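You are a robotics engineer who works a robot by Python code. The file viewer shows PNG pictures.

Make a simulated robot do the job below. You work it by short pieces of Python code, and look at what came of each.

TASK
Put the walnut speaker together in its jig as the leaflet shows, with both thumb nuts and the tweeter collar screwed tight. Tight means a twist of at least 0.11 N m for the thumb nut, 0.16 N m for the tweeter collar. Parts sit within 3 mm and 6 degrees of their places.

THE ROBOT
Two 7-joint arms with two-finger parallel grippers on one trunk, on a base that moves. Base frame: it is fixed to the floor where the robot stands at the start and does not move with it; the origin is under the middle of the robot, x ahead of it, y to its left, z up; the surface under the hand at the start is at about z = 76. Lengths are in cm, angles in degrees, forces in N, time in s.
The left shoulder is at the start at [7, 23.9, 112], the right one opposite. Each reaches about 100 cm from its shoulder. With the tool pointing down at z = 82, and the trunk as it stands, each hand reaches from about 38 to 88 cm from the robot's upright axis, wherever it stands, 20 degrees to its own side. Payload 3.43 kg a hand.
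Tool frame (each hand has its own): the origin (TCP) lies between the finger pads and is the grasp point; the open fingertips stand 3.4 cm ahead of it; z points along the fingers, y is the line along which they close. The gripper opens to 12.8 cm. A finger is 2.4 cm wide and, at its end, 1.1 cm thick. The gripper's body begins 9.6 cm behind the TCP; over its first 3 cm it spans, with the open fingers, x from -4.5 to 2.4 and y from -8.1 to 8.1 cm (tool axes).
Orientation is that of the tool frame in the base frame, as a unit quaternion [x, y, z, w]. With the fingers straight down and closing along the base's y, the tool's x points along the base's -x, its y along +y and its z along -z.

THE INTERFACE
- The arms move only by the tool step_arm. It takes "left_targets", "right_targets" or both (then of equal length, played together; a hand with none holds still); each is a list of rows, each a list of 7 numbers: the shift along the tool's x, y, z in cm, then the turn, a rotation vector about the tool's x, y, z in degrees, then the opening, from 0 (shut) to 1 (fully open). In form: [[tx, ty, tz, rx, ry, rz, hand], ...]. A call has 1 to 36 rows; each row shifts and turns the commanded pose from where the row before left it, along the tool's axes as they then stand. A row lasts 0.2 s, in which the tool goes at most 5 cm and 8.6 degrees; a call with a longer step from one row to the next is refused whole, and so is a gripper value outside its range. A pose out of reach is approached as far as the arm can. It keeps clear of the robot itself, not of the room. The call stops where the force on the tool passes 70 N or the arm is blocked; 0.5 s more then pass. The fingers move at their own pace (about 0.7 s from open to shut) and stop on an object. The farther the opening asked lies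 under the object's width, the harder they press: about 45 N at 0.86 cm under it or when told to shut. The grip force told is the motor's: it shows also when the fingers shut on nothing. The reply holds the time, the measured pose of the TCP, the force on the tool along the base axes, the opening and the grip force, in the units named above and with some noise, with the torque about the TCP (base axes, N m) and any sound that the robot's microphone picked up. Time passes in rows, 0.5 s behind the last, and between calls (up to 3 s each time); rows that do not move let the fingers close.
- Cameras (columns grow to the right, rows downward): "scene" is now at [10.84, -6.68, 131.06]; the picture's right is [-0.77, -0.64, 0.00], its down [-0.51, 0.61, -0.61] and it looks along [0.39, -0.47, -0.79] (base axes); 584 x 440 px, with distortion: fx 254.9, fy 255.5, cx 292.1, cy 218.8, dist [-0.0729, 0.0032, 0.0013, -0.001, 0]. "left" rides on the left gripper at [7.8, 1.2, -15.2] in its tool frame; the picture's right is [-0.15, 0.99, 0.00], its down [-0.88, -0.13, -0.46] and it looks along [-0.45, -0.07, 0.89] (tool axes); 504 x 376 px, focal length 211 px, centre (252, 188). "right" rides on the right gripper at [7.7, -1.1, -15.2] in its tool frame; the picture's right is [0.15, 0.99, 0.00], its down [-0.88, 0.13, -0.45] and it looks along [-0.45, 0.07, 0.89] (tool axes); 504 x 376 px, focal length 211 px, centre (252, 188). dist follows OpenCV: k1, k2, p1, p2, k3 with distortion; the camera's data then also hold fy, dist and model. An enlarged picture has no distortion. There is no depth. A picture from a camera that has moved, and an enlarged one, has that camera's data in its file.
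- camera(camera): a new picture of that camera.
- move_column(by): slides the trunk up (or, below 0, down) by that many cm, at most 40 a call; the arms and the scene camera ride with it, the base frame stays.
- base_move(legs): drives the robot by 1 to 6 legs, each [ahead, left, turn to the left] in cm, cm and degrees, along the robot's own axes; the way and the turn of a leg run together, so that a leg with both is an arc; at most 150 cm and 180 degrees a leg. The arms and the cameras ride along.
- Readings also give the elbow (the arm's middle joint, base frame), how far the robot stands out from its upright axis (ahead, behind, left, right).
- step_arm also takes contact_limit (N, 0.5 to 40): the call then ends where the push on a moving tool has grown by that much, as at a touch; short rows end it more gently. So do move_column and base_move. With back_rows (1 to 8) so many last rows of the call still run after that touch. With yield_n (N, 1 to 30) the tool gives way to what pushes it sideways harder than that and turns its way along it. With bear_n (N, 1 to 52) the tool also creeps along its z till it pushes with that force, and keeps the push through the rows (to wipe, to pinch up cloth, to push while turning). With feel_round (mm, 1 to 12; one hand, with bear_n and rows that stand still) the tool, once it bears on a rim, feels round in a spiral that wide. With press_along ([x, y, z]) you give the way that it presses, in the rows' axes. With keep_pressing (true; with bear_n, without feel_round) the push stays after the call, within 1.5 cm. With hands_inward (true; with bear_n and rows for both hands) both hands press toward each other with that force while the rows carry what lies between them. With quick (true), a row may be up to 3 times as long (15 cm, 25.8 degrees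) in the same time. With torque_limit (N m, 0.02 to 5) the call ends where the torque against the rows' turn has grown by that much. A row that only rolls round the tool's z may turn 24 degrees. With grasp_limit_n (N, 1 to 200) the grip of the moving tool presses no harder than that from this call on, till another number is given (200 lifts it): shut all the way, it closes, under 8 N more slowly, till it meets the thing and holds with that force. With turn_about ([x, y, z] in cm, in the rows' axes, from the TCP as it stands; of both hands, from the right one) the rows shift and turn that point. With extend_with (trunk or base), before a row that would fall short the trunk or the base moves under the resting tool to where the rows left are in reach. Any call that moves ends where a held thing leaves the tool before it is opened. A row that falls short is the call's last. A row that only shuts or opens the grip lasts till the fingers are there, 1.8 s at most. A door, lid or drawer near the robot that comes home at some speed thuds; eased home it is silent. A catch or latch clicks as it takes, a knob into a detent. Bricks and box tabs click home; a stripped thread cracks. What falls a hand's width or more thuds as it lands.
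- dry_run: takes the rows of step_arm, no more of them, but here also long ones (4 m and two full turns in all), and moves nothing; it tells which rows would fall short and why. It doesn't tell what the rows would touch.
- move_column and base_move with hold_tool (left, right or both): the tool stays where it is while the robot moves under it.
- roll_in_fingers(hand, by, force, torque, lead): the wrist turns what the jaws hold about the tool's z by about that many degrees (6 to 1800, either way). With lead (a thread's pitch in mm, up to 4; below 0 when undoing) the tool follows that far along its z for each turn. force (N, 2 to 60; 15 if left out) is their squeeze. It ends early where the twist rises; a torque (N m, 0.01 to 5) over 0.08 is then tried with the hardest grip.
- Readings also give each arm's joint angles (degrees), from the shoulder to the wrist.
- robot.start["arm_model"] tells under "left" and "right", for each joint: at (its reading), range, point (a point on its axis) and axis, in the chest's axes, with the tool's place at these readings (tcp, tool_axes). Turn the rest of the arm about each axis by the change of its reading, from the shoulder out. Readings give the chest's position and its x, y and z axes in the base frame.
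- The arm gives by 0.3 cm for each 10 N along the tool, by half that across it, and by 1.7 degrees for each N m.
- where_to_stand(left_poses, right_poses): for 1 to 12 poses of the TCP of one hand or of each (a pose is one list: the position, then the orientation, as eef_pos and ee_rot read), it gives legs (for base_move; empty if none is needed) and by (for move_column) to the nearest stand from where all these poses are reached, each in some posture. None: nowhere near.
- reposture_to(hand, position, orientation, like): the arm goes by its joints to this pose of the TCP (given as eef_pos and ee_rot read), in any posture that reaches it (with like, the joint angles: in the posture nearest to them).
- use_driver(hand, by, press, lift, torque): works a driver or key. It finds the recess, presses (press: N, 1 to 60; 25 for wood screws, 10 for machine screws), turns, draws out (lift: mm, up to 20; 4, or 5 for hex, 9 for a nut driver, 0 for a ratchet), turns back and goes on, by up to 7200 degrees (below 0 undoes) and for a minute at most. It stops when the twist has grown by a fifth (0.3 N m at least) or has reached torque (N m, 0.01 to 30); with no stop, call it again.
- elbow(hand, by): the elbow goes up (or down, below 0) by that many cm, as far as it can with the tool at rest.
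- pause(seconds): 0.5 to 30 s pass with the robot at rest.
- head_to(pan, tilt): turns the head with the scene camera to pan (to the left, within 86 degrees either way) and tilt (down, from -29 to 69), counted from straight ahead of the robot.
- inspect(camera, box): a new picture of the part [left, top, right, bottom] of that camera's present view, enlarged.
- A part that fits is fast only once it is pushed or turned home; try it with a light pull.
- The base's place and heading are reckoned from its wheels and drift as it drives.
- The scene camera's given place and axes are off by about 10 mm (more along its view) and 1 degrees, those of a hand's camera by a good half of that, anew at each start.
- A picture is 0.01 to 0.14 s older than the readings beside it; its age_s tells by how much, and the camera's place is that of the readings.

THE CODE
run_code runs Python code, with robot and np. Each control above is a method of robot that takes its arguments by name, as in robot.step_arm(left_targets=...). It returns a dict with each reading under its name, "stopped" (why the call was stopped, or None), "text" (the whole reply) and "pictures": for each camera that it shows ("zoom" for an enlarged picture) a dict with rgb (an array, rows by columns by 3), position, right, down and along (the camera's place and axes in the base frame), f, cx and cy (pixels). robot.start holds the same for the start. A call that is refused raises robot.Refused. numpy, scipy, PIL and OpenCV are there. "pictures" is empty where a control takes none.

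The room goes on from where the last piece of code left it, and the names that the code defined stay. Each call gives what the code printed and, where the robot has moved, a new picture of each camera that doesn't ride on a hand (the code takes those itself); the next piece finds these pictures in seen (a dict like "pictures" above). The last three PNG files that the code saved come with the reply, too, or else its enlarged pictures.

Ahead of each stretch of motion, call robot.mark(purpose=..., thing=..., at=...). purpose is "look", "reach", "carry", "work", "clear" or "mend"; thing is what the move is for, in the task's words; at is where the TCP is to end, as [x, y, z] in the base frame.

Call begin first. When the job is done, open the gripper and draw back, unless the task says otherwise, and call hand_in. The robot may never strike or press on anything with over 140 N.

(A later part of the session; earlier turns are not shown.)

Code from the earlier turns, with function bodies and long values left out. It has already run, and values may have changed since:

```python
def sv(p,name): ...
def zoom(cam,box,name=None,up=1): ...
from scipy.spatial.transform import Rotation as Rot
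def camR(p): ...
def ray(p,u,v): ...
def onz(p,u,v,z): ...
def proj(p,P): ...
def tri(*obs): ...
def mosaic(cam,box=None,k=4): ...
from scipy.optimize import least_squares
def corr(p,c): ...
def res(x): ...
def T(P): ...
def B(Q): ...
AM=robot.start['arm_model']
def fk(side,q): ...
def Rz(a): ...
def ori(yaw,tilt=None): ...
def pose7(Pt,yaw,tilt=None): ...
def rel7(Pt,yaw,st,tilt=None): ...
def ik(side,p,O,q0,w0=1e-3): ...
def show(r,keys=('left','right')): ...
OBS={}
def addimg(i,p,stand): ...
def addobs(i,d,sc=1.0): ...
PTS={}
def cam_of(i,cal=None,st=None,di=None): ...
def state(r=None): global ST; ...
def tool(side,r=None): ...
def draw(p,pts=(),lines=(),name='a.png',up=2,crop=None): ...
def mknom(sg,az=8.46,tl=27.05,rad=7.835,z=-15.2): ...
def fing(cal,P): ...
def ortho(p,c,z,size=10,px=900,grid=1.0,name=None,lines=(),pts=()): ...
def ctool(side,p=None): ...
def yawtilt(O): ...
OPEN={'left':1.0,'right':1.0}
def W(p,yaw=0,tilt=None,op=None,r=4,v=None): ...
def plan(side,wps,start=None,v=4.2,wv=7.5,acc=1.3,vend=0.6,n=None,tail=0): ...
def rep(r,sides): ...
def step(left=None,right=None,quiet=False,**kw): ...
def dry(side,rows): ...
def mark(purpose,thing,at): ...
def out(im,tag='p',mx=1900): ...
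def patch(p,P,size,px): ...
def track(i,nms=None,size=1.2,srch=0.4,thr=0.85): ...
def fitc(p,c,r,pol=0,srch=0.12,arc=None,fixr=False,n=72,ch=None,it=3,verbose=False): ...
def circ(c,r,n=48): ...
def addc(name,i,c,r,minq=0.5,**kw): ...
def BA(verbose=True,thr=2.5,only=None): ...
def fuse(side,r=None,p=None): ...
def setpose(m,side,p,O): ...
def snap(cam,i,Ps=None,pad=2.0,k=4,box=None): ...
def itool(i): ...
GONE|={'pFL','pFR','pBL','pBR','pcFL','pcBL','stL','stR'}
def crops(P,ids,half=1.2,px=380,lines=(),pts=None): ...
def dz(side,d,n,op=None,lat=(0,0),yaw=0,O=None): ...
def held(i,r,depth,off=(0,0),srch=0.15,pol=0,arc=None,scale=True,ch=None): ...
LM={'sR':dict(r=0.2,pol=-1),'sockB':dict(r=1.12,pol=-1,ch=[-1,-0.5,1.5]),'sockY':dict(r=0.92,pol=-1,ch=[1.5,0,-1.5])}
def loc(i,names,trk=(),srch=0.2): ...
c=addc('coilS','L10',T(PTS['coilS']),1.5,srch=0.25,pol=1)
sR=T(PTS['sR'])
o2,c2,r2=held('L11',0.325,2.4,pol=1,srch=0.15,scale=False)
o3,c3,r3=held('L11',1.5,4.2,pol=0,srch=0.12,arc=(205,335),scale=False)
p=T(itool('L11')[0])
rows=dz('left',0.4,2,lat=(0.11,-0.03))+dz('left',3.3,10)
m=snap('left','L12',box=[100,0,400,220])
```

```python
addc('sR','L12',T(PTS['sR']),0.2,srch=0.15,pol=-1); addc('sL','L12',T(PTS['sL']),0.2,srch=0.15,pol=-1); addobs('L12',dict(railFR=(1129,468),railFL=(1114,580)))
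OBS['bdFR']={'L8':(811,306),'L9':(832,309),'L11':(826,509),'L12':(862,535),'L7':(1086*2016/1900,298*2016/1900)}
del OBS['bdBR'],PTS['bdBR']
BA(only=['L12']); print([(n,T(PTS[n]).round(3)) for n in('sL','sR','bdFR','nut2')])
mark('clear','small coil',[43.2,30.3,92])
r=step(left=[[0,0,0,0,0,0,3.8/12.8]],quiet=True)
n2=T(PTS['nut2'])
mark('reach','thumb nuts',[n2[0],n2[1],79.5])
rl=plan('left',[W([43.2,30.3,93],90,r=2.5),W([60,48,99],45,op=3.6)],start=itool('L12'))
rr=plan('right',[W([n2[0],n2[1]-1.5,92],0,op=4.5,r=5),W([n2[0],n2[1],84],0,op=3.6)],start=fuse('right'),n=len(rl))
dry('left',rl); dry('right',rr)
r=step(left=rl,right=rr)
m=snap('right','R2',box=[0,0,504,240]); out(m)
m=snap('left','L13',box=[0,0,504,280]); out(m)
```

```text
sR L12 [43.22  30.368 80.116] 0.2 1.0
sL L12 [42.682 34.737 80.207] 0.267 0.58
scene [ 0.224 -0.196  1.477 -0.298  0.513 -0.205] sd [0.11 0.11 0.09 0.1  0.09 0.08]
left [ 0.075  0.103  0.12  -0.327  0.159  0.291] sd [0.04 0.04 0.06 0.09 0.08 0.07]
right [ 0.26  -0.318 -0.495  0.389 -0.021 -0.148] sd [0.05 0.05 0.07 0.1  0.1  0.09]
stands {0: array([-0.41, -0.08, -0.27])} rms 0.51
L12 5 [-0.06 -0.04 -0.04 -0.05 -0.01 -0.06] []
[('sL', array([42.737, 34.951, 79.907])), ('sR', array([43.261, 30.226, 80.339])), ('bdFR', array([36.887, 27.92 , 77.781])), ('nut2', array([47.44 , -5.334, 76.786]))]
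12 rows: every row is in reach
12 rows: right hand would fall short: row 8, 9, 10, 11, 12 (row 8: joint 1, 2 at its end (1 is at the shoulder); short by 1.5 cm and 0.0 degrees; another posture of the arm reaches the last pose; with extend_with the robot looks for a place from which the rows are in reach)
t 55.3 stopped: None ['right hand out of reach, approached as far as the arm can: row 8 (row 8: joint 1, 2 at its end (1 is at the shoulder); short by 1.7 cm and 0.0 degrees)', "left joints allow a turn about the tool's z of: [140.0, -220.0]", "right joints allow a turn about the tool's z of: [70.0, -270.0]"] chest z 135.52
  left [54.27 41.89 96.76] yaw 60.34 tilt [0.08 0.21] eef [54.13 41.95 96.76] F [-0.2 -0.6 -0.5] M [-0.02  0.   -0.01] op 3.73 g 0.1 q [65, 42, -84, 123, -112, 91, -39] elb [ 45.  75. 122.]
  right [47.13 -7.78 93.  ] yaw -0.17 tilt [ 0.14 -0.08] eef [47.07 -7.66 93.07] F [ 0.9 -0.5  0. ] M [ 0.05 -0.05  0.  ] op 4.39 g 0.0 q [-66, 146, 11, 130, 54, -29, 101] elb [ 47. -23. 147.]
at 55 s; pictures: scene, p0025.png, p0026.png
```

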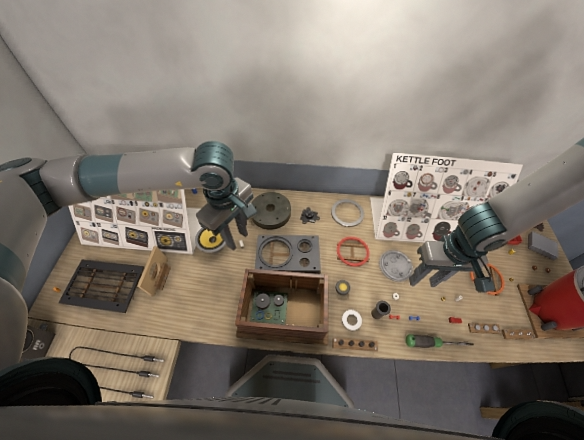

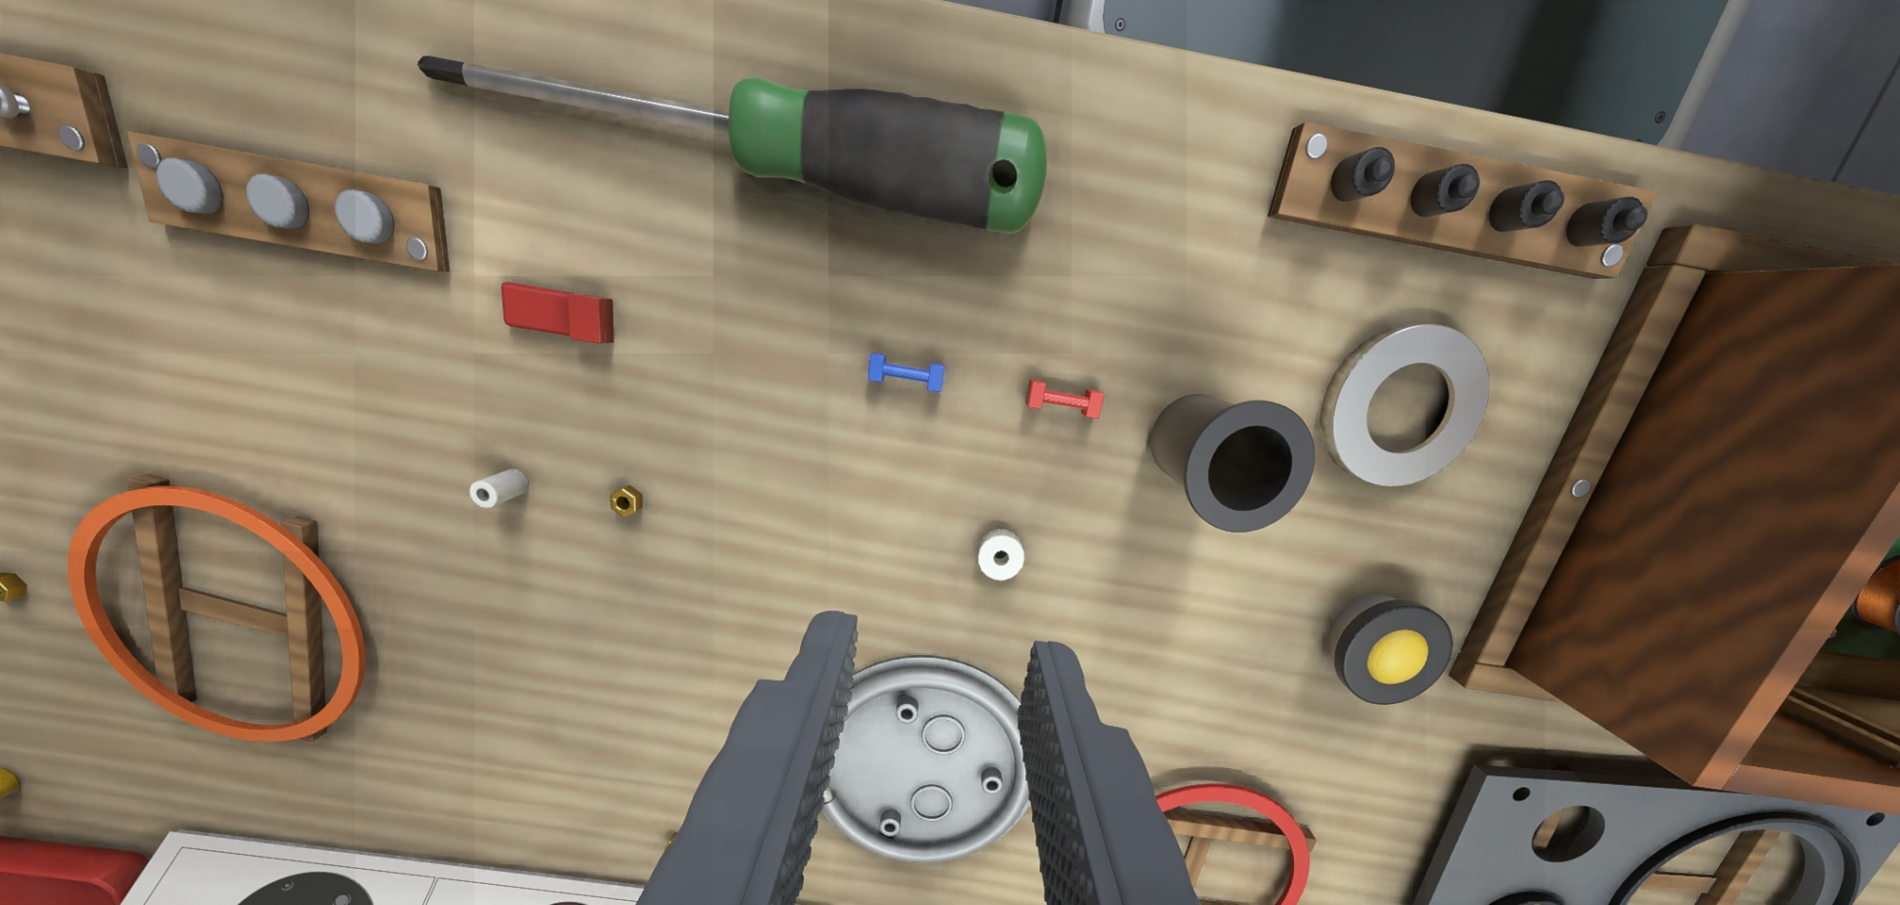

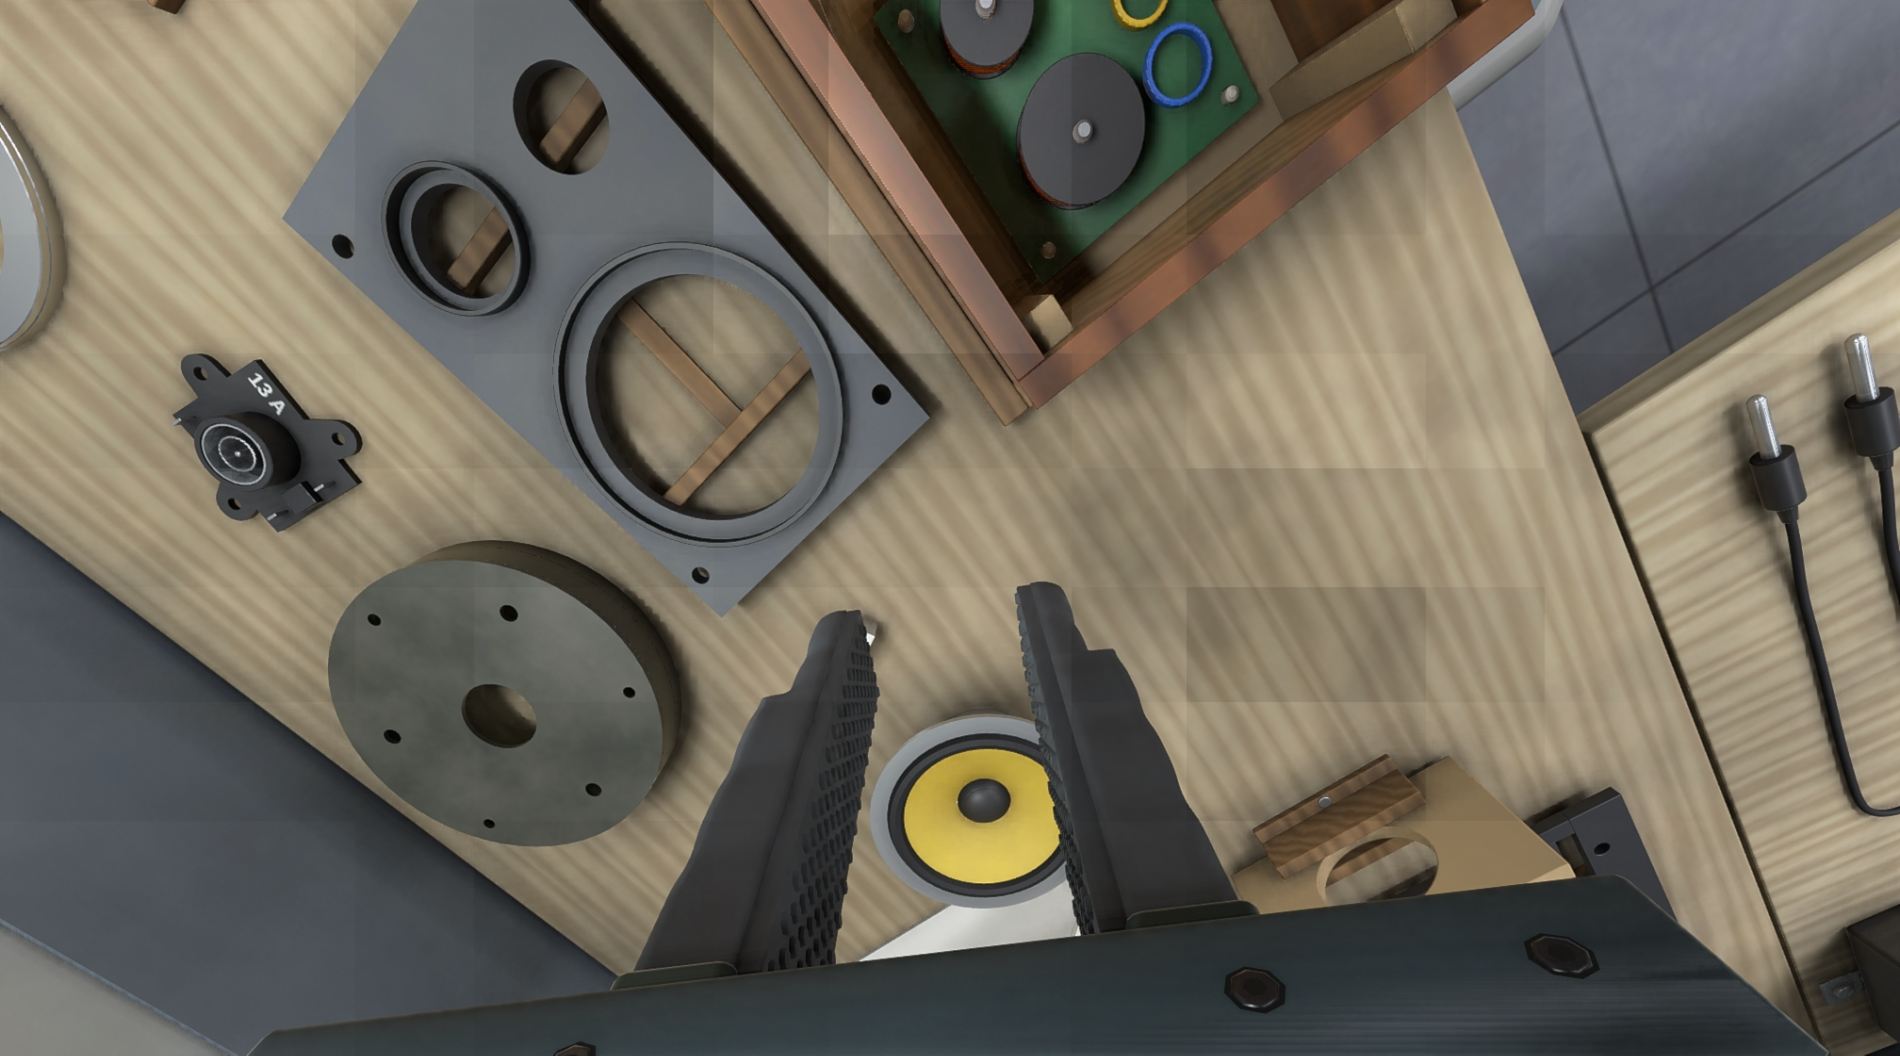

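```python
def chest(r=None):
    r=r or ST; return np.array(r['chest position'],float),np.array(r['chest axes'],float).T
def fkw(side,q,ch=None):
    c,A=ch or chest(); t,Rm,pts=fk(side,q); return c+A@t,A@Rm,c+pts@A.T
def ikw(side,Pt,O,q0,w0=1e-3,ch=None):
    c,A=ch or chest(); return ik(side,A.T@(B(Pt)-c),A.T@O,np.array(q0,float),w0)
qn=np.array(ST['right_joint angles']); print(qn,T(fkw('right',qn)[0]))
for yaw in(0,-30,-60):
    q,e=ikw('right',[n2[0],n2[1],88],ori(yaw),[60,55,100,130,125,-78,60]); print(yaw,q.round(0),round(e,3),T(fkw('right',q)[2][3]).round(0))
q,e=ikw('right',[n2[0],n2[1],90],ori(0),[60,55,100,130,125,-78,60])
for s_ in np.linspace(0,1,11):
    t,O,pts=fkw('right',qn+(q-qn)*s_); print(round(s_,1),T(t).round(0),'toolz',T(O[:,2]).round(2),'elbow',T(pts[3]).round(0))
# kettle height
print(T(tri((cam_of('R1'),500,376),(cam_of('S1'),2427*1.012,861*1.012))[0]))
ms=snap('scene',None,box=[440,150,584,360],k=4); out(ms)
def ok(side,rows,**kw):
    t=robot.dry_run(**{side+'_targets':rows[:36]},**kw)['text']
    if not t.startswith('every row is in reach'): raise RuntimeError(t)
    return rows
```

```text
[-66.2 145.9  11.  129.5  53.8 -29.2 101.4] [46.90629788 -7.76316873 93.22463731]
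0 [   9.   39.  -25.  125.   42. -110.   41.] 0.0 [ 21. -25. 102.]
-30 [   7.   35.  -20.  125.   39. -113.   67.] 0.0 [ 21. -23. 101.]
-60 [   6.   33.  -18.  125.   37. -115.   94.] 0.0 [ 20. -21. 100.]
0.0 [47. -8. 93.] toolz [ 0.  0. -1.] elbow [ 47. -23. 147.]
0.1 [ 49. -16.  96.] toolz [ 0.12 -0.11 -0.99] elbow [ 41. -29. 149.]
0.2 [ 49. -23.  98.] toolz [ 0.17 -0.22 -0.96] elbow [ 34. -34. 149.]
0.3 [ 47. -28.  99.] toolz [ 0.18 -0.29 -0.94] elbow [ 27. -38. 146.]
0.4 [ 45. -31.  99.] toolz [ 0.16 -0.32 -0.93] elbow [ 21. -41. 142.]
0.5 [ 43. -32.  97.] toolz [ 0.13 -0.32 -0.94] elbow [ 16. -42. 136.]
0.6 [ 41. -30.  94.] toolz [ 0.09 -0.29 -0.95] elbow [ 14. -41. 129.]
0.7 [ 41. -26.  91.] toolz [ 0.05 -0.22 -0.97] elbow [ 13. -39. 121.]
0.8 [ 43. -20.  89.] toolz [ 0.02 -0.15 -0.99] elbow [ 14. -36. 114.]
0.9 [ 45. -13.  89.] toolz [ 0.01 -0.07 -1.  ] elbow [ 18. -31. 108.]
1.0 [47. -5. 90.] toolz [-0.  0. -1.] elbow [ 22. -25. 103.]
[ 44.73723293 -48.07623331  77.26277684]
at 55 s; pictures: p0027.png
```

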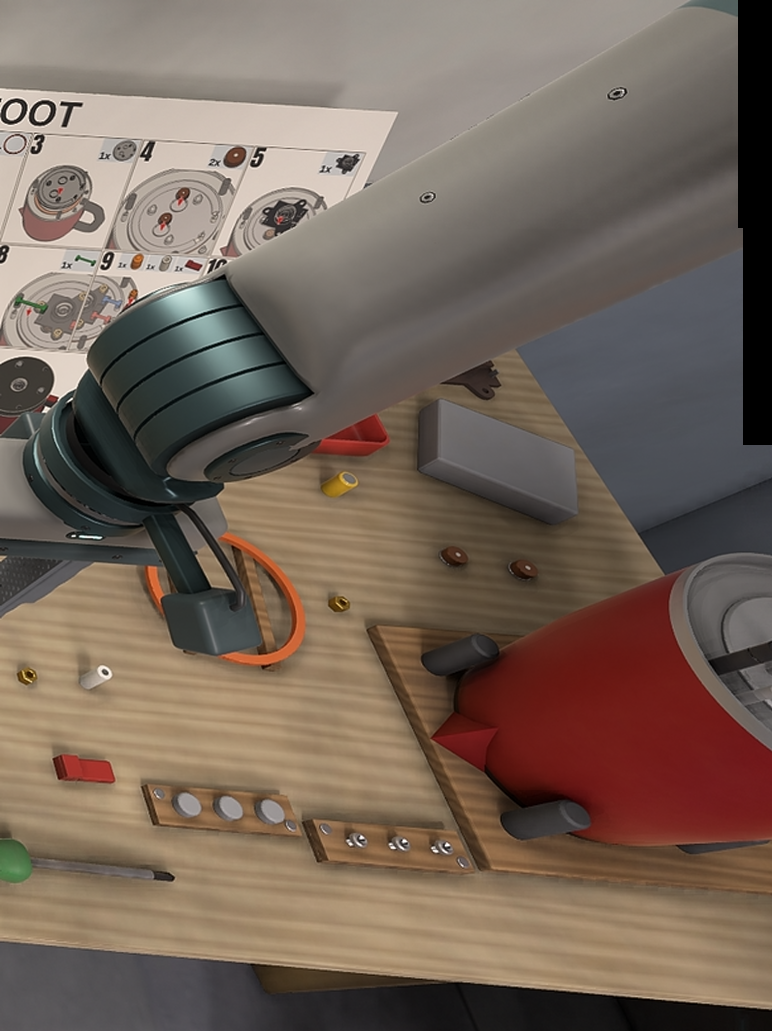

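```python
rng=np.random.default_rng(0)
def ikel(side,Pt,O,ez,q0,ch=None):
    c,A=ch or chest(); lo,hi=np.array(AM[side]['range']).T; p=B(Pt)
    def f(q):
        t,Rm,pts=fkw(side,q,(c,A)); return np.r_[t-p,Rot.from_matrix(Rm@O.T).as_rotvec()*30,(pts[3][2]-ez)*0.05]
    r=least_squares(f,np.clip(q0,lo+1,hi-1),bounds=(lo,hi),max_nfev=60); return r.x,np.linalg.norm(r.fun[:6]),np.minimum(r.x-lo,hi-r.x).min()
def postures(side,Pt,O,ez,n=16,ch=None):
    lo,hi=np.array(AM[side]['range']).T; S=[]
    for _ in range(n):
        q,e,mg=ikel(side,Pt,O,ez,rng.uniform(lo,hi),ch)
        if e<0.05 and not any(np.abs(q-s_[0]).max()<8 for s_ in S): S.append((q,mg))
    return S
for ez in(115,125):
    for q,mg in postures('right',[n2[0],n2[1],88],ori(0),ez,24): print(ez,q.round(0),round(mg),T(fkw('right',q)[2][3]).round(0))
```

```text
115 [ 34.  57. -63. 125.  55. -87.  61.] 19 [ 29. -33. 115.]
115 [  34.   57.  -63.  124. -125.   87. -119.] 20 [ 29. -33. 115.]
125 [  67.   58. -105.  125.   59.  -69.   73.] 19 [ 36. -34. 125.]
125 [  67.   58. -105.  124. -121.   69. -107.] 20 [ 36. -34. 125.]
at 55 s; pictures: none, as the robot has not moved
```

```python
q,e,mg=ikel('right',[n2[0],n2[1],88],ori(0),120,np.array([50,56,-85,125,57,-77,67.])); print(q.round(0))
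for s_ in np.linspace(0,1,11):
    t,O,pts=fkw('right',qn+(q-qn)*s_); print(round(s_,1),T(t).round(0),'toolz',T(O[:,2]).round(2),'wrist',T(pts[5]).round(0),'elbow',T(pts[3]).round(0))
cR=cam_of('R1'); print([T(onz(cR,u,v,z)).round(1) for u,v,z in[(243,430,96),(243,430,100),(118,397,100),(118,397,103)]])
ms['cam']='scene'; cS=cam_of(ms)
for z in(94,96,98,100): print(z,T(onz(cS,672,620,z)).round(1),T(onz(cR,150,562,z)).round(1),T(onz(cR,243,430,z)).round(1))
```

```text
[ 50.  59. -84. 125.  57. -79.  67.]
0.0 [47. -8. 93.] toolz [ 0.  0. -1.] wrist [ 47.  -8. 117.] elbow [ 47. -23. 147.]
0.1 [ 49. -18.  97.] toolz [ 0.1  -0.14 -0.99] wrist [ 46. -15. 121.] elbow [ 40. -28. 151.]
0.2 [ 47. -27. 100.] toolz [ 0.13 -0.24 -0.96] wrist [ 44. -21. 123.] elbow [ 33. -33. 153.]
0.3 [ 44. -32. 101.] toolz [ 0.13 -0.28 -0.95] wrist [ 41. -25. 123.] elbow [ 26. -37. 151.]
0.4 [ 41. -34.  99.] toolz [ 0.1  -0.28 -0.96] wrist [ 38. -28. 122.] elbow [ 20. -39. 148.]
0.5 [ 38. -33.  96.] toolz [ 0.07 -0.23 -0.97] wrist [ 37. -28. 119.] elbow [ 16. -41. 143.]
0.6 [ 38. -30.  92.] toolz [ 0.04 -0.15 -0.99] wrist [ 37. -26. 116.] elbow [ 15. -42. 136.]
0.7 [ 39. -24.  89.] toolz [ 0.02 -0.07 -1.  ] wrist [ 38. -23. 113.] elbow [ 16. -41. 130.]
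0.8 [ 41. -18.  87.] toolz [ 0. -0. -1.] wrist [ 41. -18. 111.] elbow [ 20. -40. 125.]
0.9 [ 44. -11.  87.] toolz [-0.01  0.02 -1.  ] wrist [ 44. -12. 111.] elbow [ 25. -37. 121.]
1.0 [47. -5. 88.] toolz [ 0.  0. -1.] wrist [ 47.  -5. 112.] elbow [ 32. -34. 120.]
[array([ 45.6, -47.5,  96. ]), array([ 44.8, -44.2, 100. ]), array([ 44.3, -47.8, 100. ]), array([ 43.7, -45. , 103. ])]
94 [ 47.6 -49.7  94. ] [ 51.9 -54.4  94. ] [ 46.  -49.2  94. ]
96 [ 46.7 -47.2  96. ] [ 51.1 -52.4  96. ] [ 45.6 -47.5  96. ]
98 [ 45.8 -44.7  98. ] [ 50.4 -50.5  98. ] [ 45.2 -45.9  98. ]
100 [ 44.9 -42.1 100. ] [ 49.6 -48.5 100. ] [ 44.8 -44.2 100. ]
at 55 s; pictures: none, as the robot has not moved
```

```python
mark('reach','thumb nut',[n2[0],n2[1],79.5])
P7=pose7([n2[0],n2[1],87],0)
r=robot.reposture_to(hand='right',position=P7[:3],orientation=P7[3:],like=list(map(float,q))); OPEN['right']=r['right_opening']/12.8; rep(r,['right','left'])
m=snap('right','R3',box=[0,0,504,240]); out(m)
OBS['sL'].pop('L12')
print(track('R2',['ps1','ps2','fs1','fs2','fs3','jsR','kb1','kb2','nut2','wh','bhFR','bhFL','kleafB','kleafR']))
print(track('R3',['ps1','ps2','fs1','fs2','fs3','jsR','kb1','kb2','nut2','wh','bhFR','bhFL']))
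print(track('L13',['bhBL','bhBR','bhFL','k1','k2','k3','k4','k5','k6','bBR','bBL','conn','bs','gh']))
addc('sL','L13',T(PTS['sL']),0.2,srch=0.15,pol=-1); addc('sockB','L13',T(PTS['sockB']),**LM['sockB'])
addobs('L13',dict(cBL=(1037,407),ciBL=(1044,351)),2016/1900); addobs('R2',dict(cBR=(1697,785)),2016/1900)
BA(only=['R2','R3','L13']); print([(n,T(PTS[n]).round(3)) for n in('sL','sR','bdFR','nut2')])
```

```text
t 62.1 stopped: None  chest z 135.63
  right [47.43 -5.3  87.04] yaw -0.27 tilt [-0.02  0.12] eef [47.4  -5.24 87.  ] F [-0.1  0.1 -0.4] M [-0.01  0.01 -0.01] op 4.39 g 0.0 q [46, 59, -81, 124, 56, -79, 66] elb [ 31. -34. 119.]
  left [54.27 41.95 96.69] yaw 60.43 tilt [0.14 0.22] eef [54.14 41.91 96.8 ] F [ 0.2 -1.   0.6] M [ 0.    0.   -0.03] op 3.73 g 0.0 q [65, 42, -85, 123, -112, 90, -39] elb [ 46.  75. 122.]
Traceback (most recent call last):
  File "code47", line 6, in <module>
    print(track('R2',['ps1','ps2','fs1','fs2','fs3','jsR','kb1','kb2','nut2','wh','bhFR','bhFL','kleafB','kleafR']))
          ~~~~~^^^^^^^^^^^^^^^^^^^^^^^^^^^^^^^^^^^^^^^^^^^^^^^^^^^^^^^^^^^^^^^^^^^^^^^^^^^^^^^^^^^^^^^^^^^^^^^^^^^^
  File "code23", line 18, in track
    P=PTS[n]; big=patch(c,P,size+2*srch,int(round((size+2*srch)/res_)))
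      ~~~^^^
KeyError: 'kleafR'
at 62 s; pictures: scene, p0028.png
```

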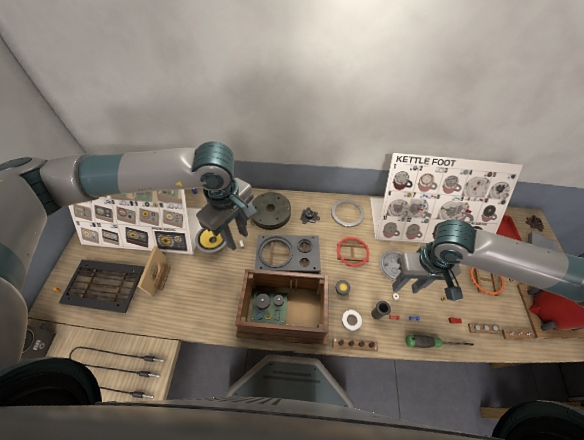

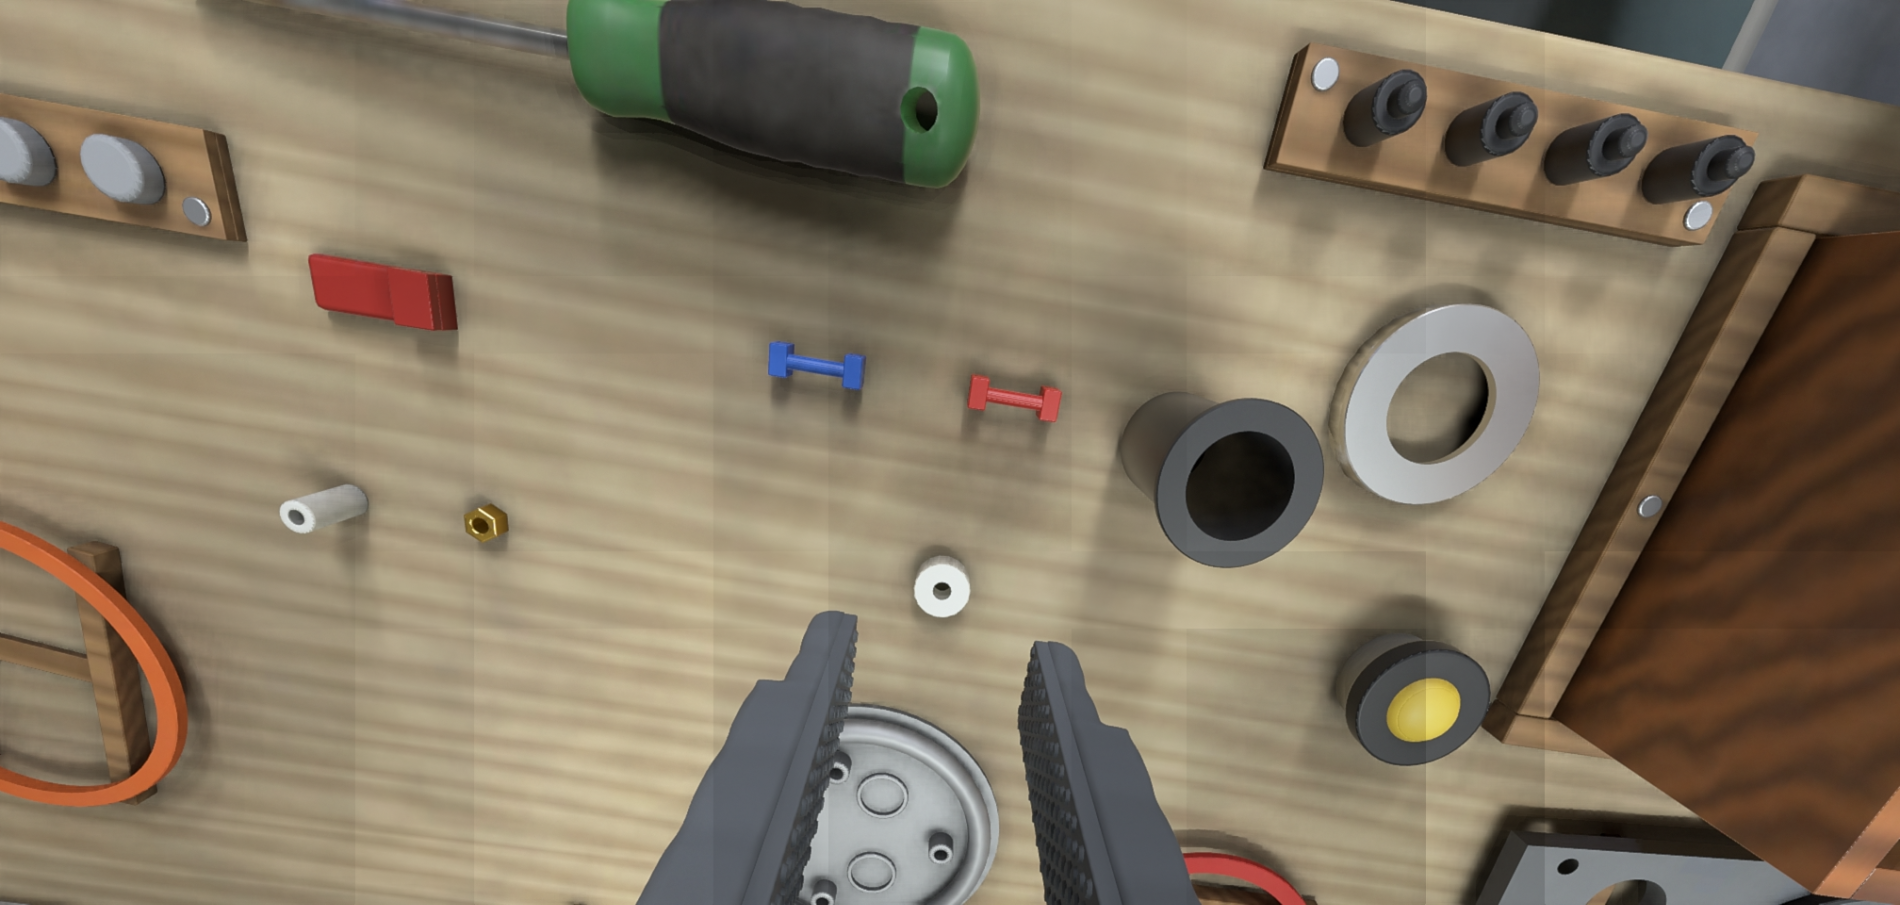

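```python
_track=track
def track(i,nms=None,**kw): return [(n,a,round(float(b),2),round(float(c),2)) for n,a,b,c in _track(i,[n for n in nms if n in PTS] if nms else None,**kw)]
print(track('R3',['ps1','ps2','fs1','fs2','fs3','jsR','kb1','kb2','nut2','wh','bhFR','bhFL']))
print(track('L13',['bhBL','bhBR','bhFL','k1','k2','k3','k4','k5','k6','bBR','bBL','conn','bs','gh']))
addc('sL','L13',T(PTS['sL']),0.2,srch=0.15,pol=-1); addc('sockB','L13',T(PTS['sockB']),**LM['sockB'])
addobs('L13',dict(cBL=(1037,407),ciBL=(1044,351)),2016/1900); addobs('R2',dict(cBR=(1697,785)),2016/1900)
BA(verbose=False)
for i in('R1','R2','R3','L1','S1','S2','S0'):
    addc('nut2',i,T(PTS['nut2']),0.29,srch=0.12,pol=1)
    addc('tubeT',i,T(PTS['tubeT']),2.0,srch=0.25,pol=0) if i!='S0' else None
OBS['tubeT'].pop('S0')
for i in('R0','R1','R2','R3','L1','S1','S2','S0'):
    addc('dome',i,[48.5,11.35,79.0],1.0,srch=0.35,pol=-1,ch=[1,0.5,-1.5]); addc('colT',i,[39.4,8.85,77.3],2.7,srch=0.3,pol=-1)
BA(only=['R2','R3','L13']); print([(n,T(PTS[n]).round(3)) for n in('sL','sR','bdFR','nut2','tubeT','dome','colT') if n in PTS])
print(fitc(cam_of('R3'),T(PTS['nut2']),0.85,pol=-1), T(itool('R3')[0]))
```

```text
[('ps1', 0.97, -0.02, 0.02), ('ps2', 0.99, 0.02, -0.04), ('fs1', 0.95, 0.09, -0.09), ('jsR', 0.99, -0.02, -0.02), ('kb1', 0.98, 0.09, -0.16), ('nut2', 0.99, 0.02, -0.01), ('wh', 0.98, 0.15, 0.06), ('bhFR', 1.0, 0.03, -0.01)]
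[('bhBL', 0.95, 0.07, 0.0), ('bhBR', 0.99, 0.06, 0.03), ('bhFL', 0.99, 0.05, -0.01), ('k1', 0.99, 0.11, 0.03), ('k2', 0.99, 0.17, 0.01), ('k3', 0.99, 0.18, 0.06), ('k4', 0.99, 0.11, 0.03), ('k5', 0.99, 0.14, 0.01), ('k6', 0.99, 0.02, 0.04), ('bBR', 0.97, 0.22, 0.01), ('conn', 0.93, 0.07, -0.01), ('bs', 0.96, -0.03, -0.15), ('gh', 0.97, -0.04, -0.11)]
sL L13 [42.713 34.901 79.907] 0.201 1.0
sockB L13 [38.887 35.339 78.319] 1.115 0.93
nut2 R1 [47.528 -5.259 76.737] 0.299 0.96
tubeT R1 [41.88   1.238 82.949] 2.0 0.62
nut2 R2 [47.515 -5.282 76.737] 0.306 0.99
tubeT R2 [41.87   1.249 82.949] 2.0 0.68
nut2 R3 [47.522 -5.28  76.737] 0.309 1.0
tubeT R3 [41.874  1.249 82.949] 2.002 0.69
nut2 L1 [47.47  -5.323 76.737] 0.303 1.0
tubeT L1 [41.861  1.223 82.949] 2.003 0.46
nut2 S1 [47.501 -5.396 76.737] 0.306 0.97
tubeT S1 [41.851  1.161 82.949] 2.006 0.75
nut2 S2 [47.491 -5.389 76.737] 0.313 0.96
tubeT S2 [41.841  1.169 82.949] 2.011 0.74
nut2 S0 [47.539 -5.376 76.737] 0.311 1.0
dome R0 [48.812 11.251 79.   ] 1.182 0.99
colT R0 [39.71   8.784 77.3  ] 2.802 0.94
dome R1 [48.666 11.031 79.   ] 1.2 0.86
colT R1 [39.601  8.621 77.3  ] 2.823 0.71
dome R2 [48.591 10.996 79.   ] 1.183 0.92
colT R2 [39.605  8.644 77.3  ] 2.789 0.71
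dome R3 [48.555 10.972 79.   ] 1.18 0.83
colT R3 [39.602  8.643 77.3  ] 2.786 0.75
dome L1 [48.828 11.417 79.   ] 1.19 0.89
colT L1 [38.922  9.017 77.3  ] 3.253 0.17
dome S1 [48.508 11.38  79.   ] 1.183 0.75
colT S1 [39.5    8.833 77.3  ] 2.81 0.96
dome S2 [48.544 11.364 79.   ] 1.188 0.82
colT S2 [39.511  8.819 77.3  ] 2.809 0.92
dome S0 [48.401 11.215 79.   ] 1.187 0.78
colT S0 [39.45   8.737 77.3  ] 2.809 0.99
scene [ 0.19  -0.124  1.505 -0.236  0.519 -0.229] sd [0.1  0.11 0.09 0.09 0.09 0.08]
left [ 0.072  0.105  0.129 -0.323  0.16   0.297] sd [0.03 0.04 0.06 0.08 0.07 0.07]
right [ 0.283 -0.319 -0.505  0.385 -0.08  -0.135] sd [0.05 0.04 0.07 0.09 0.09 0.07]
stands {0: array([-0.43, -0.13, -0.22])} rms 0.55
R2 14 [ 0.01  0.02 -0.01  0.02 -0.04  0.03] []
R3 11 [ 0.01 -0.02 -0.    0.02 -0.04  0.04] []
L13 17 [ 0.01  0.04 -0.05  0.08 -0.03  0.09] [('bBR', [-1.0, -2.5]), ('ciBL', [2.2, 5.6])]
[('sL', array([42.724, 34.892, 80.111])), ('sR', array([43.275, 30.255, 80.247])), ('bdFR', array([36.881, 27.937, 77.723])), ('nut2', array([47.484, -5.3  , 76.85 ])), ('tubeT', array([41.865,  1.205, 83.023])), ('dome', array([48.743, 11.31 , 78.532])), ('colT', array([39.606,  8.791, 77.027]))]
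(array([47.4769731 , -5.29487022, 76.84967155]), np.float64(0.9306107828645548), 0.9444444444444444) [47.38822602 -5.27771466 87.01189794]
at 62 s; pictures: none, as the robot has not moved
```

```python
del OBS['ciBL']['L13']
n2=T(PTS['nut2'])
rows=plan('right',[W([n2[0],n2[1],79.5],0,op=3.2)],start=itool('R3'),v=2.5,vend=0.4)
r=step(right=ok('right',rows)+[[0,0,0,0,0,0,0.0]],grasp_limit_n=20); GONE.add('nut2')
sR=T(PTS['sR']); mark('carry','thumb nut',[sR[0],sR[1],83.7])
rr=plan('right',[W([47.5,-4,92],5,r=4),W([46,12,93.5],50,r=8),W([sR[0],sR[1],93],90,r=3),W([sR[0],sR[1],87.3],90,v=3)],start=fuse('right'),vend=0.4)
rl=plan('left',[W([63,51,99],45,op=3.4)],start=fuse('left'))
ok('left',rl); ok('right',rr)
r=step(left=rl,right=rr)
m=snap('right','R4',box=[60,0,440,230]); out(m)
m=snap('left','L14',box=[0,0,504,280]); out(m)
```

```text
t 64.3 stopped: None ["right joints allow a turn about the tool's z of: [190.0, -260.0]"] chest z 135.49
  right [47.39 -5.31 79.53] yaw 0.10 tilt [ 0.26 -0.1 ] eef [47.5  -5.47 79.47] F [-0.3 -0.3 -0.7] M [-0.01 -0.03  0.04] op 1.84 g 12.1 q [42, 55, -84, 115, 50, -72, 64] elb [ 31. -33. 116.]
t 69.6 stopped: None ["left joints allow a turn about the tool's z of: [100.0, -260.0]", "right joints allow a turn about the tool's z of: [180.0, -220.0]"] chest z 135.65
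  left [63.1  50.79 99.31] yaw 45.06 tilt [-0.06 -0.31] eef [63.09 50.85 99.31] F [-0.7 -0.6 -0.1] M [-0.04  0.03 -0.03] op 3.41 g 0.0 q [70, 49, -83, 110, -105, 87, -74] elb [ 44.  79. 126.]
  right [43.53 30.59 87.18] yaw 90.15 tilt [0.05 0.28] eef [43.38 30.39 87.12] F [0.5 0.  0.2] M [-0.04 -0.02  0.01] op 1.79 g 17.1 q [59, 9, -100, 113, 56, -90, 15] elb [ 49.  -3. 113.]
at 70 s; pictures: scene, p0029.png, p0030.png
```

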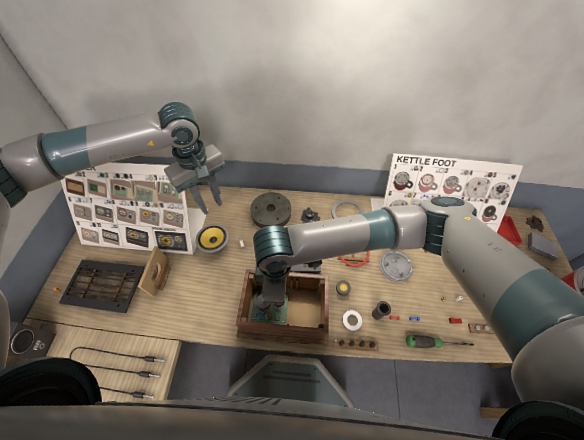

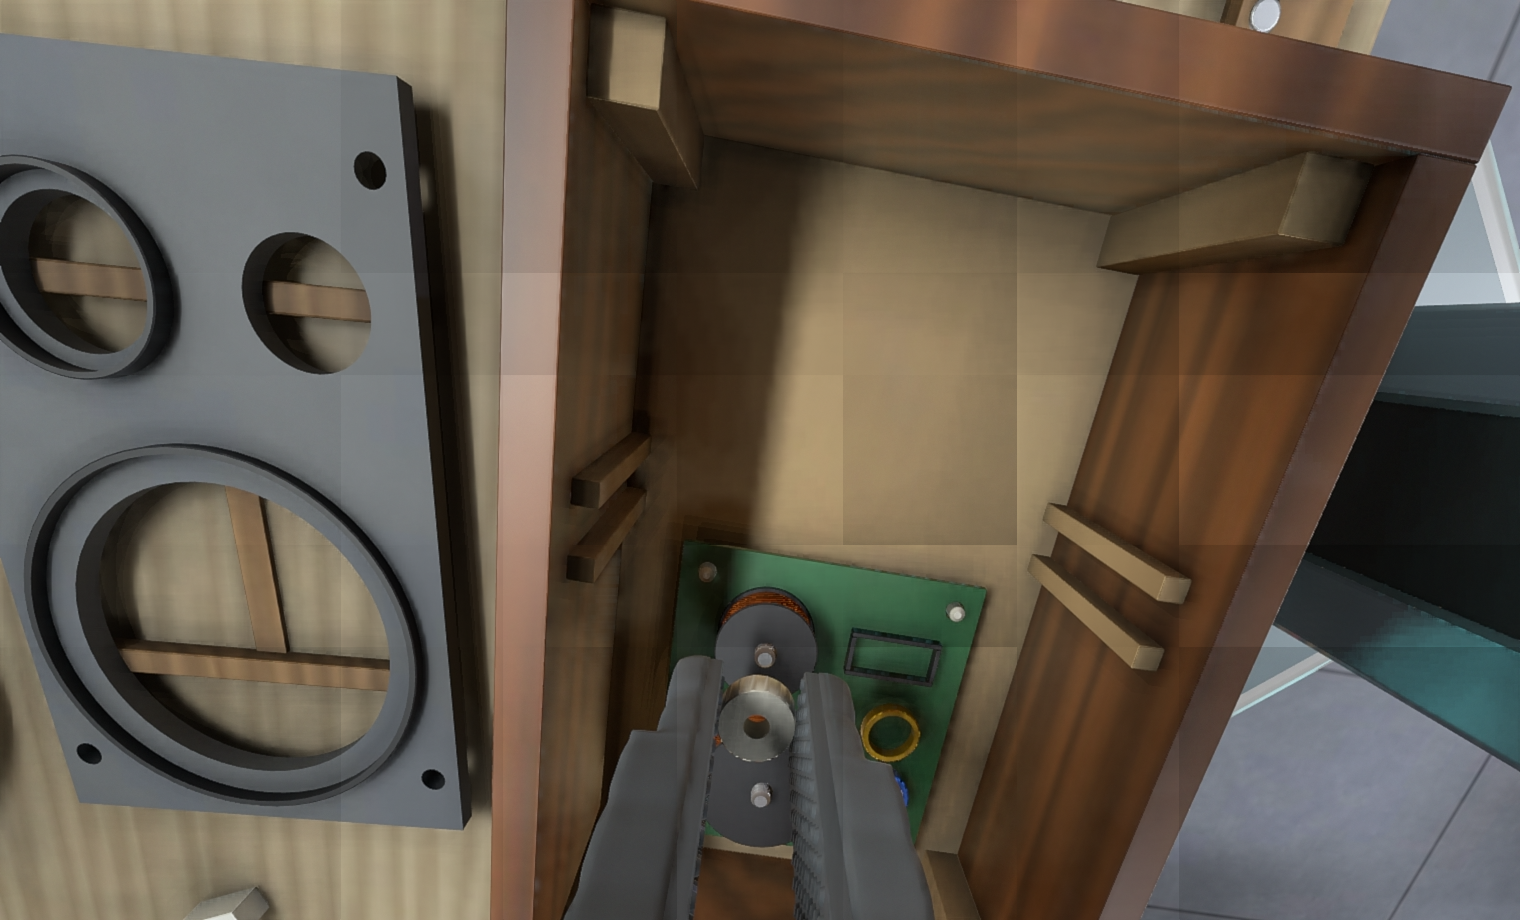

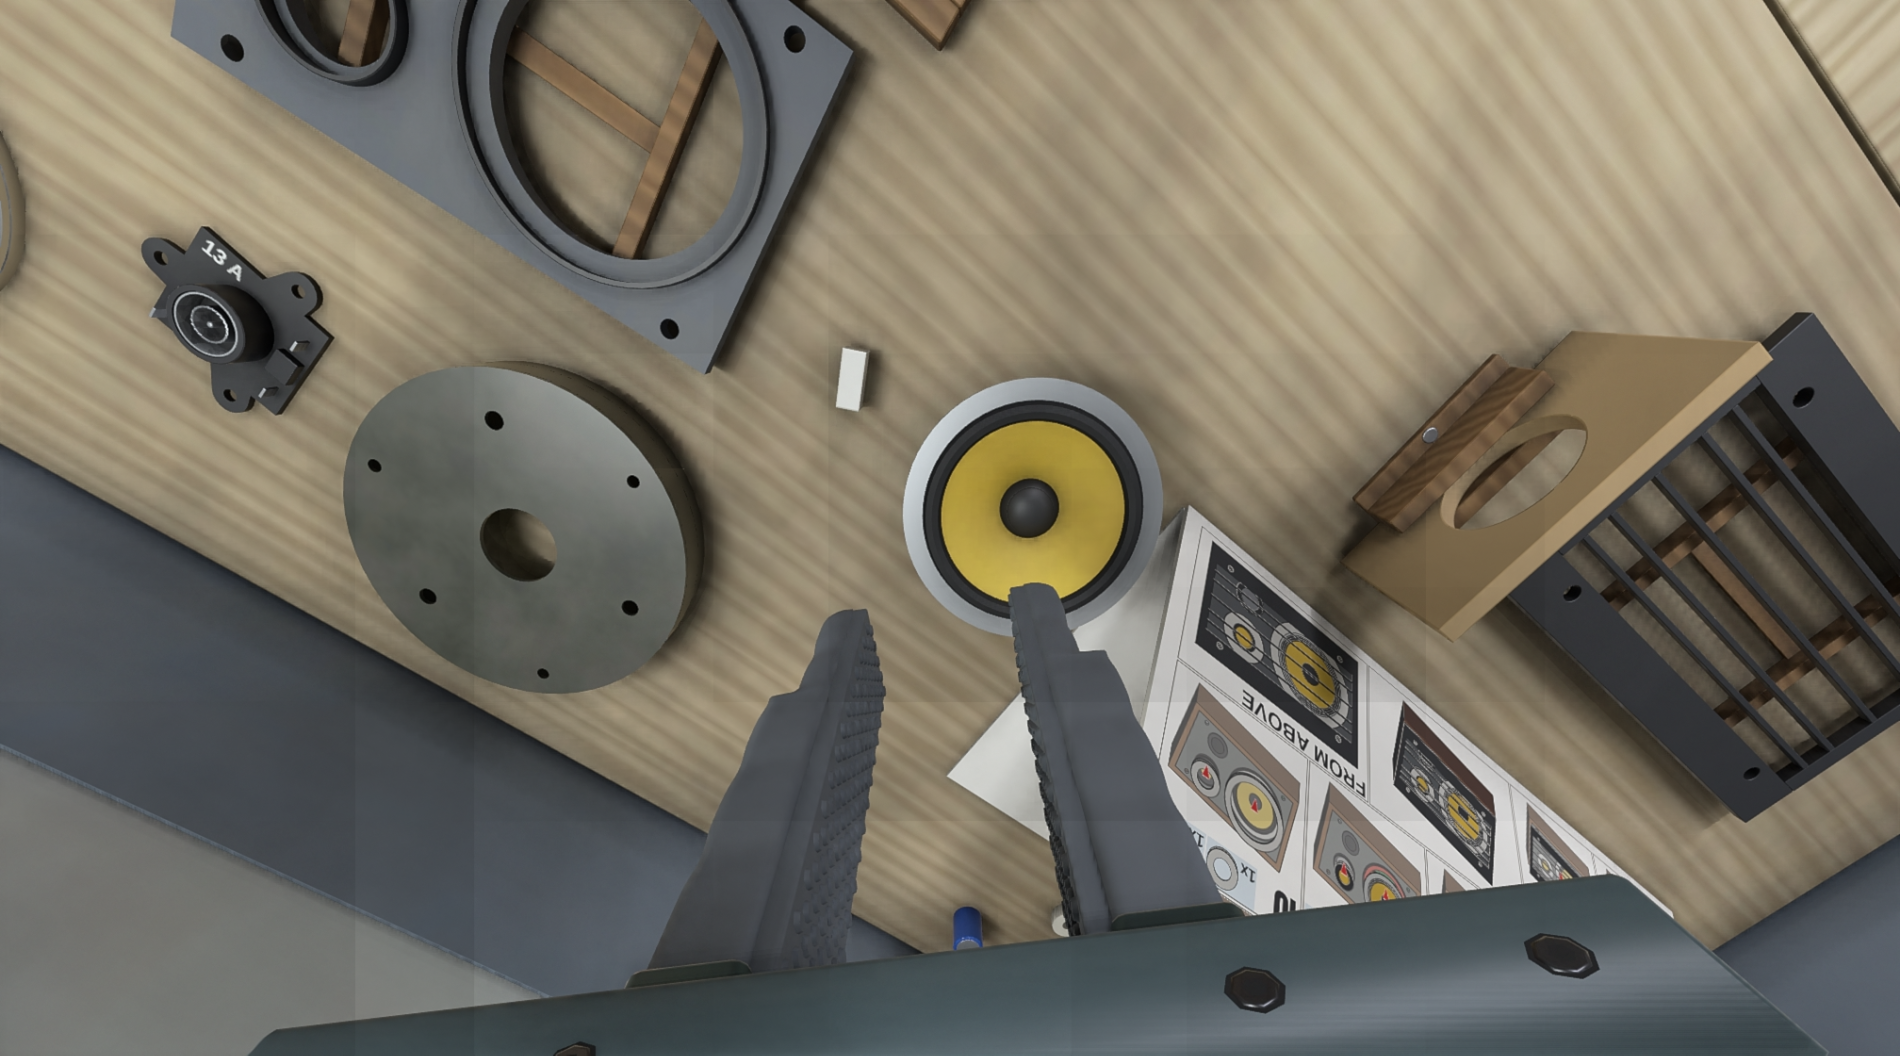

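```python
addobs('R4',dict(bdFR=(985,589),railFR=(1177,589),railFL=(1147,658),cFR=(1511,86),ciFR=(1417,156)))
print(track('L14',['bhBL','bhBR','bhFL','k1','k2','k3','k4','k5','k6','conn','bs','gh','leafB'])); addobs('L14',dict(leafR=(1188,505)),2016/1900)
p=loc('R4',['sR','sL','sockY'],trk=['bhFR','bhFL','bhBL','ps1'],srch=0.18); BA(only=['R4','L14'])
print([(n,T(PTS[n]).round(3)) for n in('sL','sR')]); p=T(itool('R4')[0])
o2,c2,r2=held('R4',0.31,2.66,pol=0,srch=0.15,scale=False); o3,c3,r3=held('R4',0.93,2.66,pol=0,srch=0.15,scale=False,arc=[(40,140),(220,320)])
sR=T(PTS['sR']); print(p,sR-p-o2)
out(crops(c2,['R4'],half=2.2,px=900,lines=[circ(c2,r2),circ(c3,r3),circ(c3-[0,0,1],r3),circ(sR,0.2)]))
```

```text
[('bhBL', 0.98, -0.01, -0.05), ('k1', 1.0, 0.07, -0.11), ('k2', 1.0, 0.12, -0.14), ('k3', 1.0, 0.14, -0.11), ('k4', 0.99, 0.1, -0.1), ('k5', 0.99, 0.14, -0.11), ('k6', 0.99, 0.07, -0.11), ('conn', 0.92, 0.1, -0.17), ('bs', 0.85, -0.03, -0.04), ('gh', 0.98, -0.03, 0.0), ('leafB', 0.99, -0.03, -0.04)]
sR R4 [43.288 30.322 80.247] 0.284 0.54
sL R4 [42.739 34.832 80.111] 0.313 0.46
sockY R4 [38.832 33.05  78.308] 0.986 0.43
[('bhFR', 1.0, 0.18, 0.15), ('bhFL', 1.0, 0.12, 0.12), ('bhBL', 1.0, 0.15, 0.13)]
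R4 tool [43.479 30.334 87.139] 90.19 [-0.03  0.26  0.  ] DIM [-0.   -0.14 -0.06  0.03  0.01 -0.02]
scene [ 0.146 -0.124  1.463 -0.232  0.553 -0.216] sd [0.1  0.1  0.09 0.09 0.08 0.08]
left [ 0.088  0.089  0.118 -0.363  0.13   0.325] sd [0.03 0.04 0.06 0.07 0.07 0.06]
right [ 0.295 -0.329 -0.556  0.381 -0.103 -0.124] sd [0.04 0.04 0.06 0.08 0.08 0.07]
stands {0: array([-0.41, -0.11, -0.22])} rms 0.56
R4 9 [-0.   -0.14 -0.06  0.03  0.01 -0.02] [('sR', [-0.0, 3.2]), ('railFR', [-2.9, 0.2])]
L14 12 [ 0.03 -0.06 -0.    0.01  0.    0.11] []
[('sL', array([42.724, 34.894, 80.14 ])), ('sR', array([43.29 , 30.287, 80.112]))]
held [-0.015  0.103 -2.66 ] r 0.312 q 0.97 scaled [-0.015  0.103 -2.66 ]
held [-0.013  0.111 -2.66 ] r 0.923 q 0.72 scaled [-0.013  0.111 -2.66 ]
[43.47857863 30.33429074 87.13908668] [-0.17388924 -0.14980292 -4.36737955]
at 70 s; pictures: p0031.png
```

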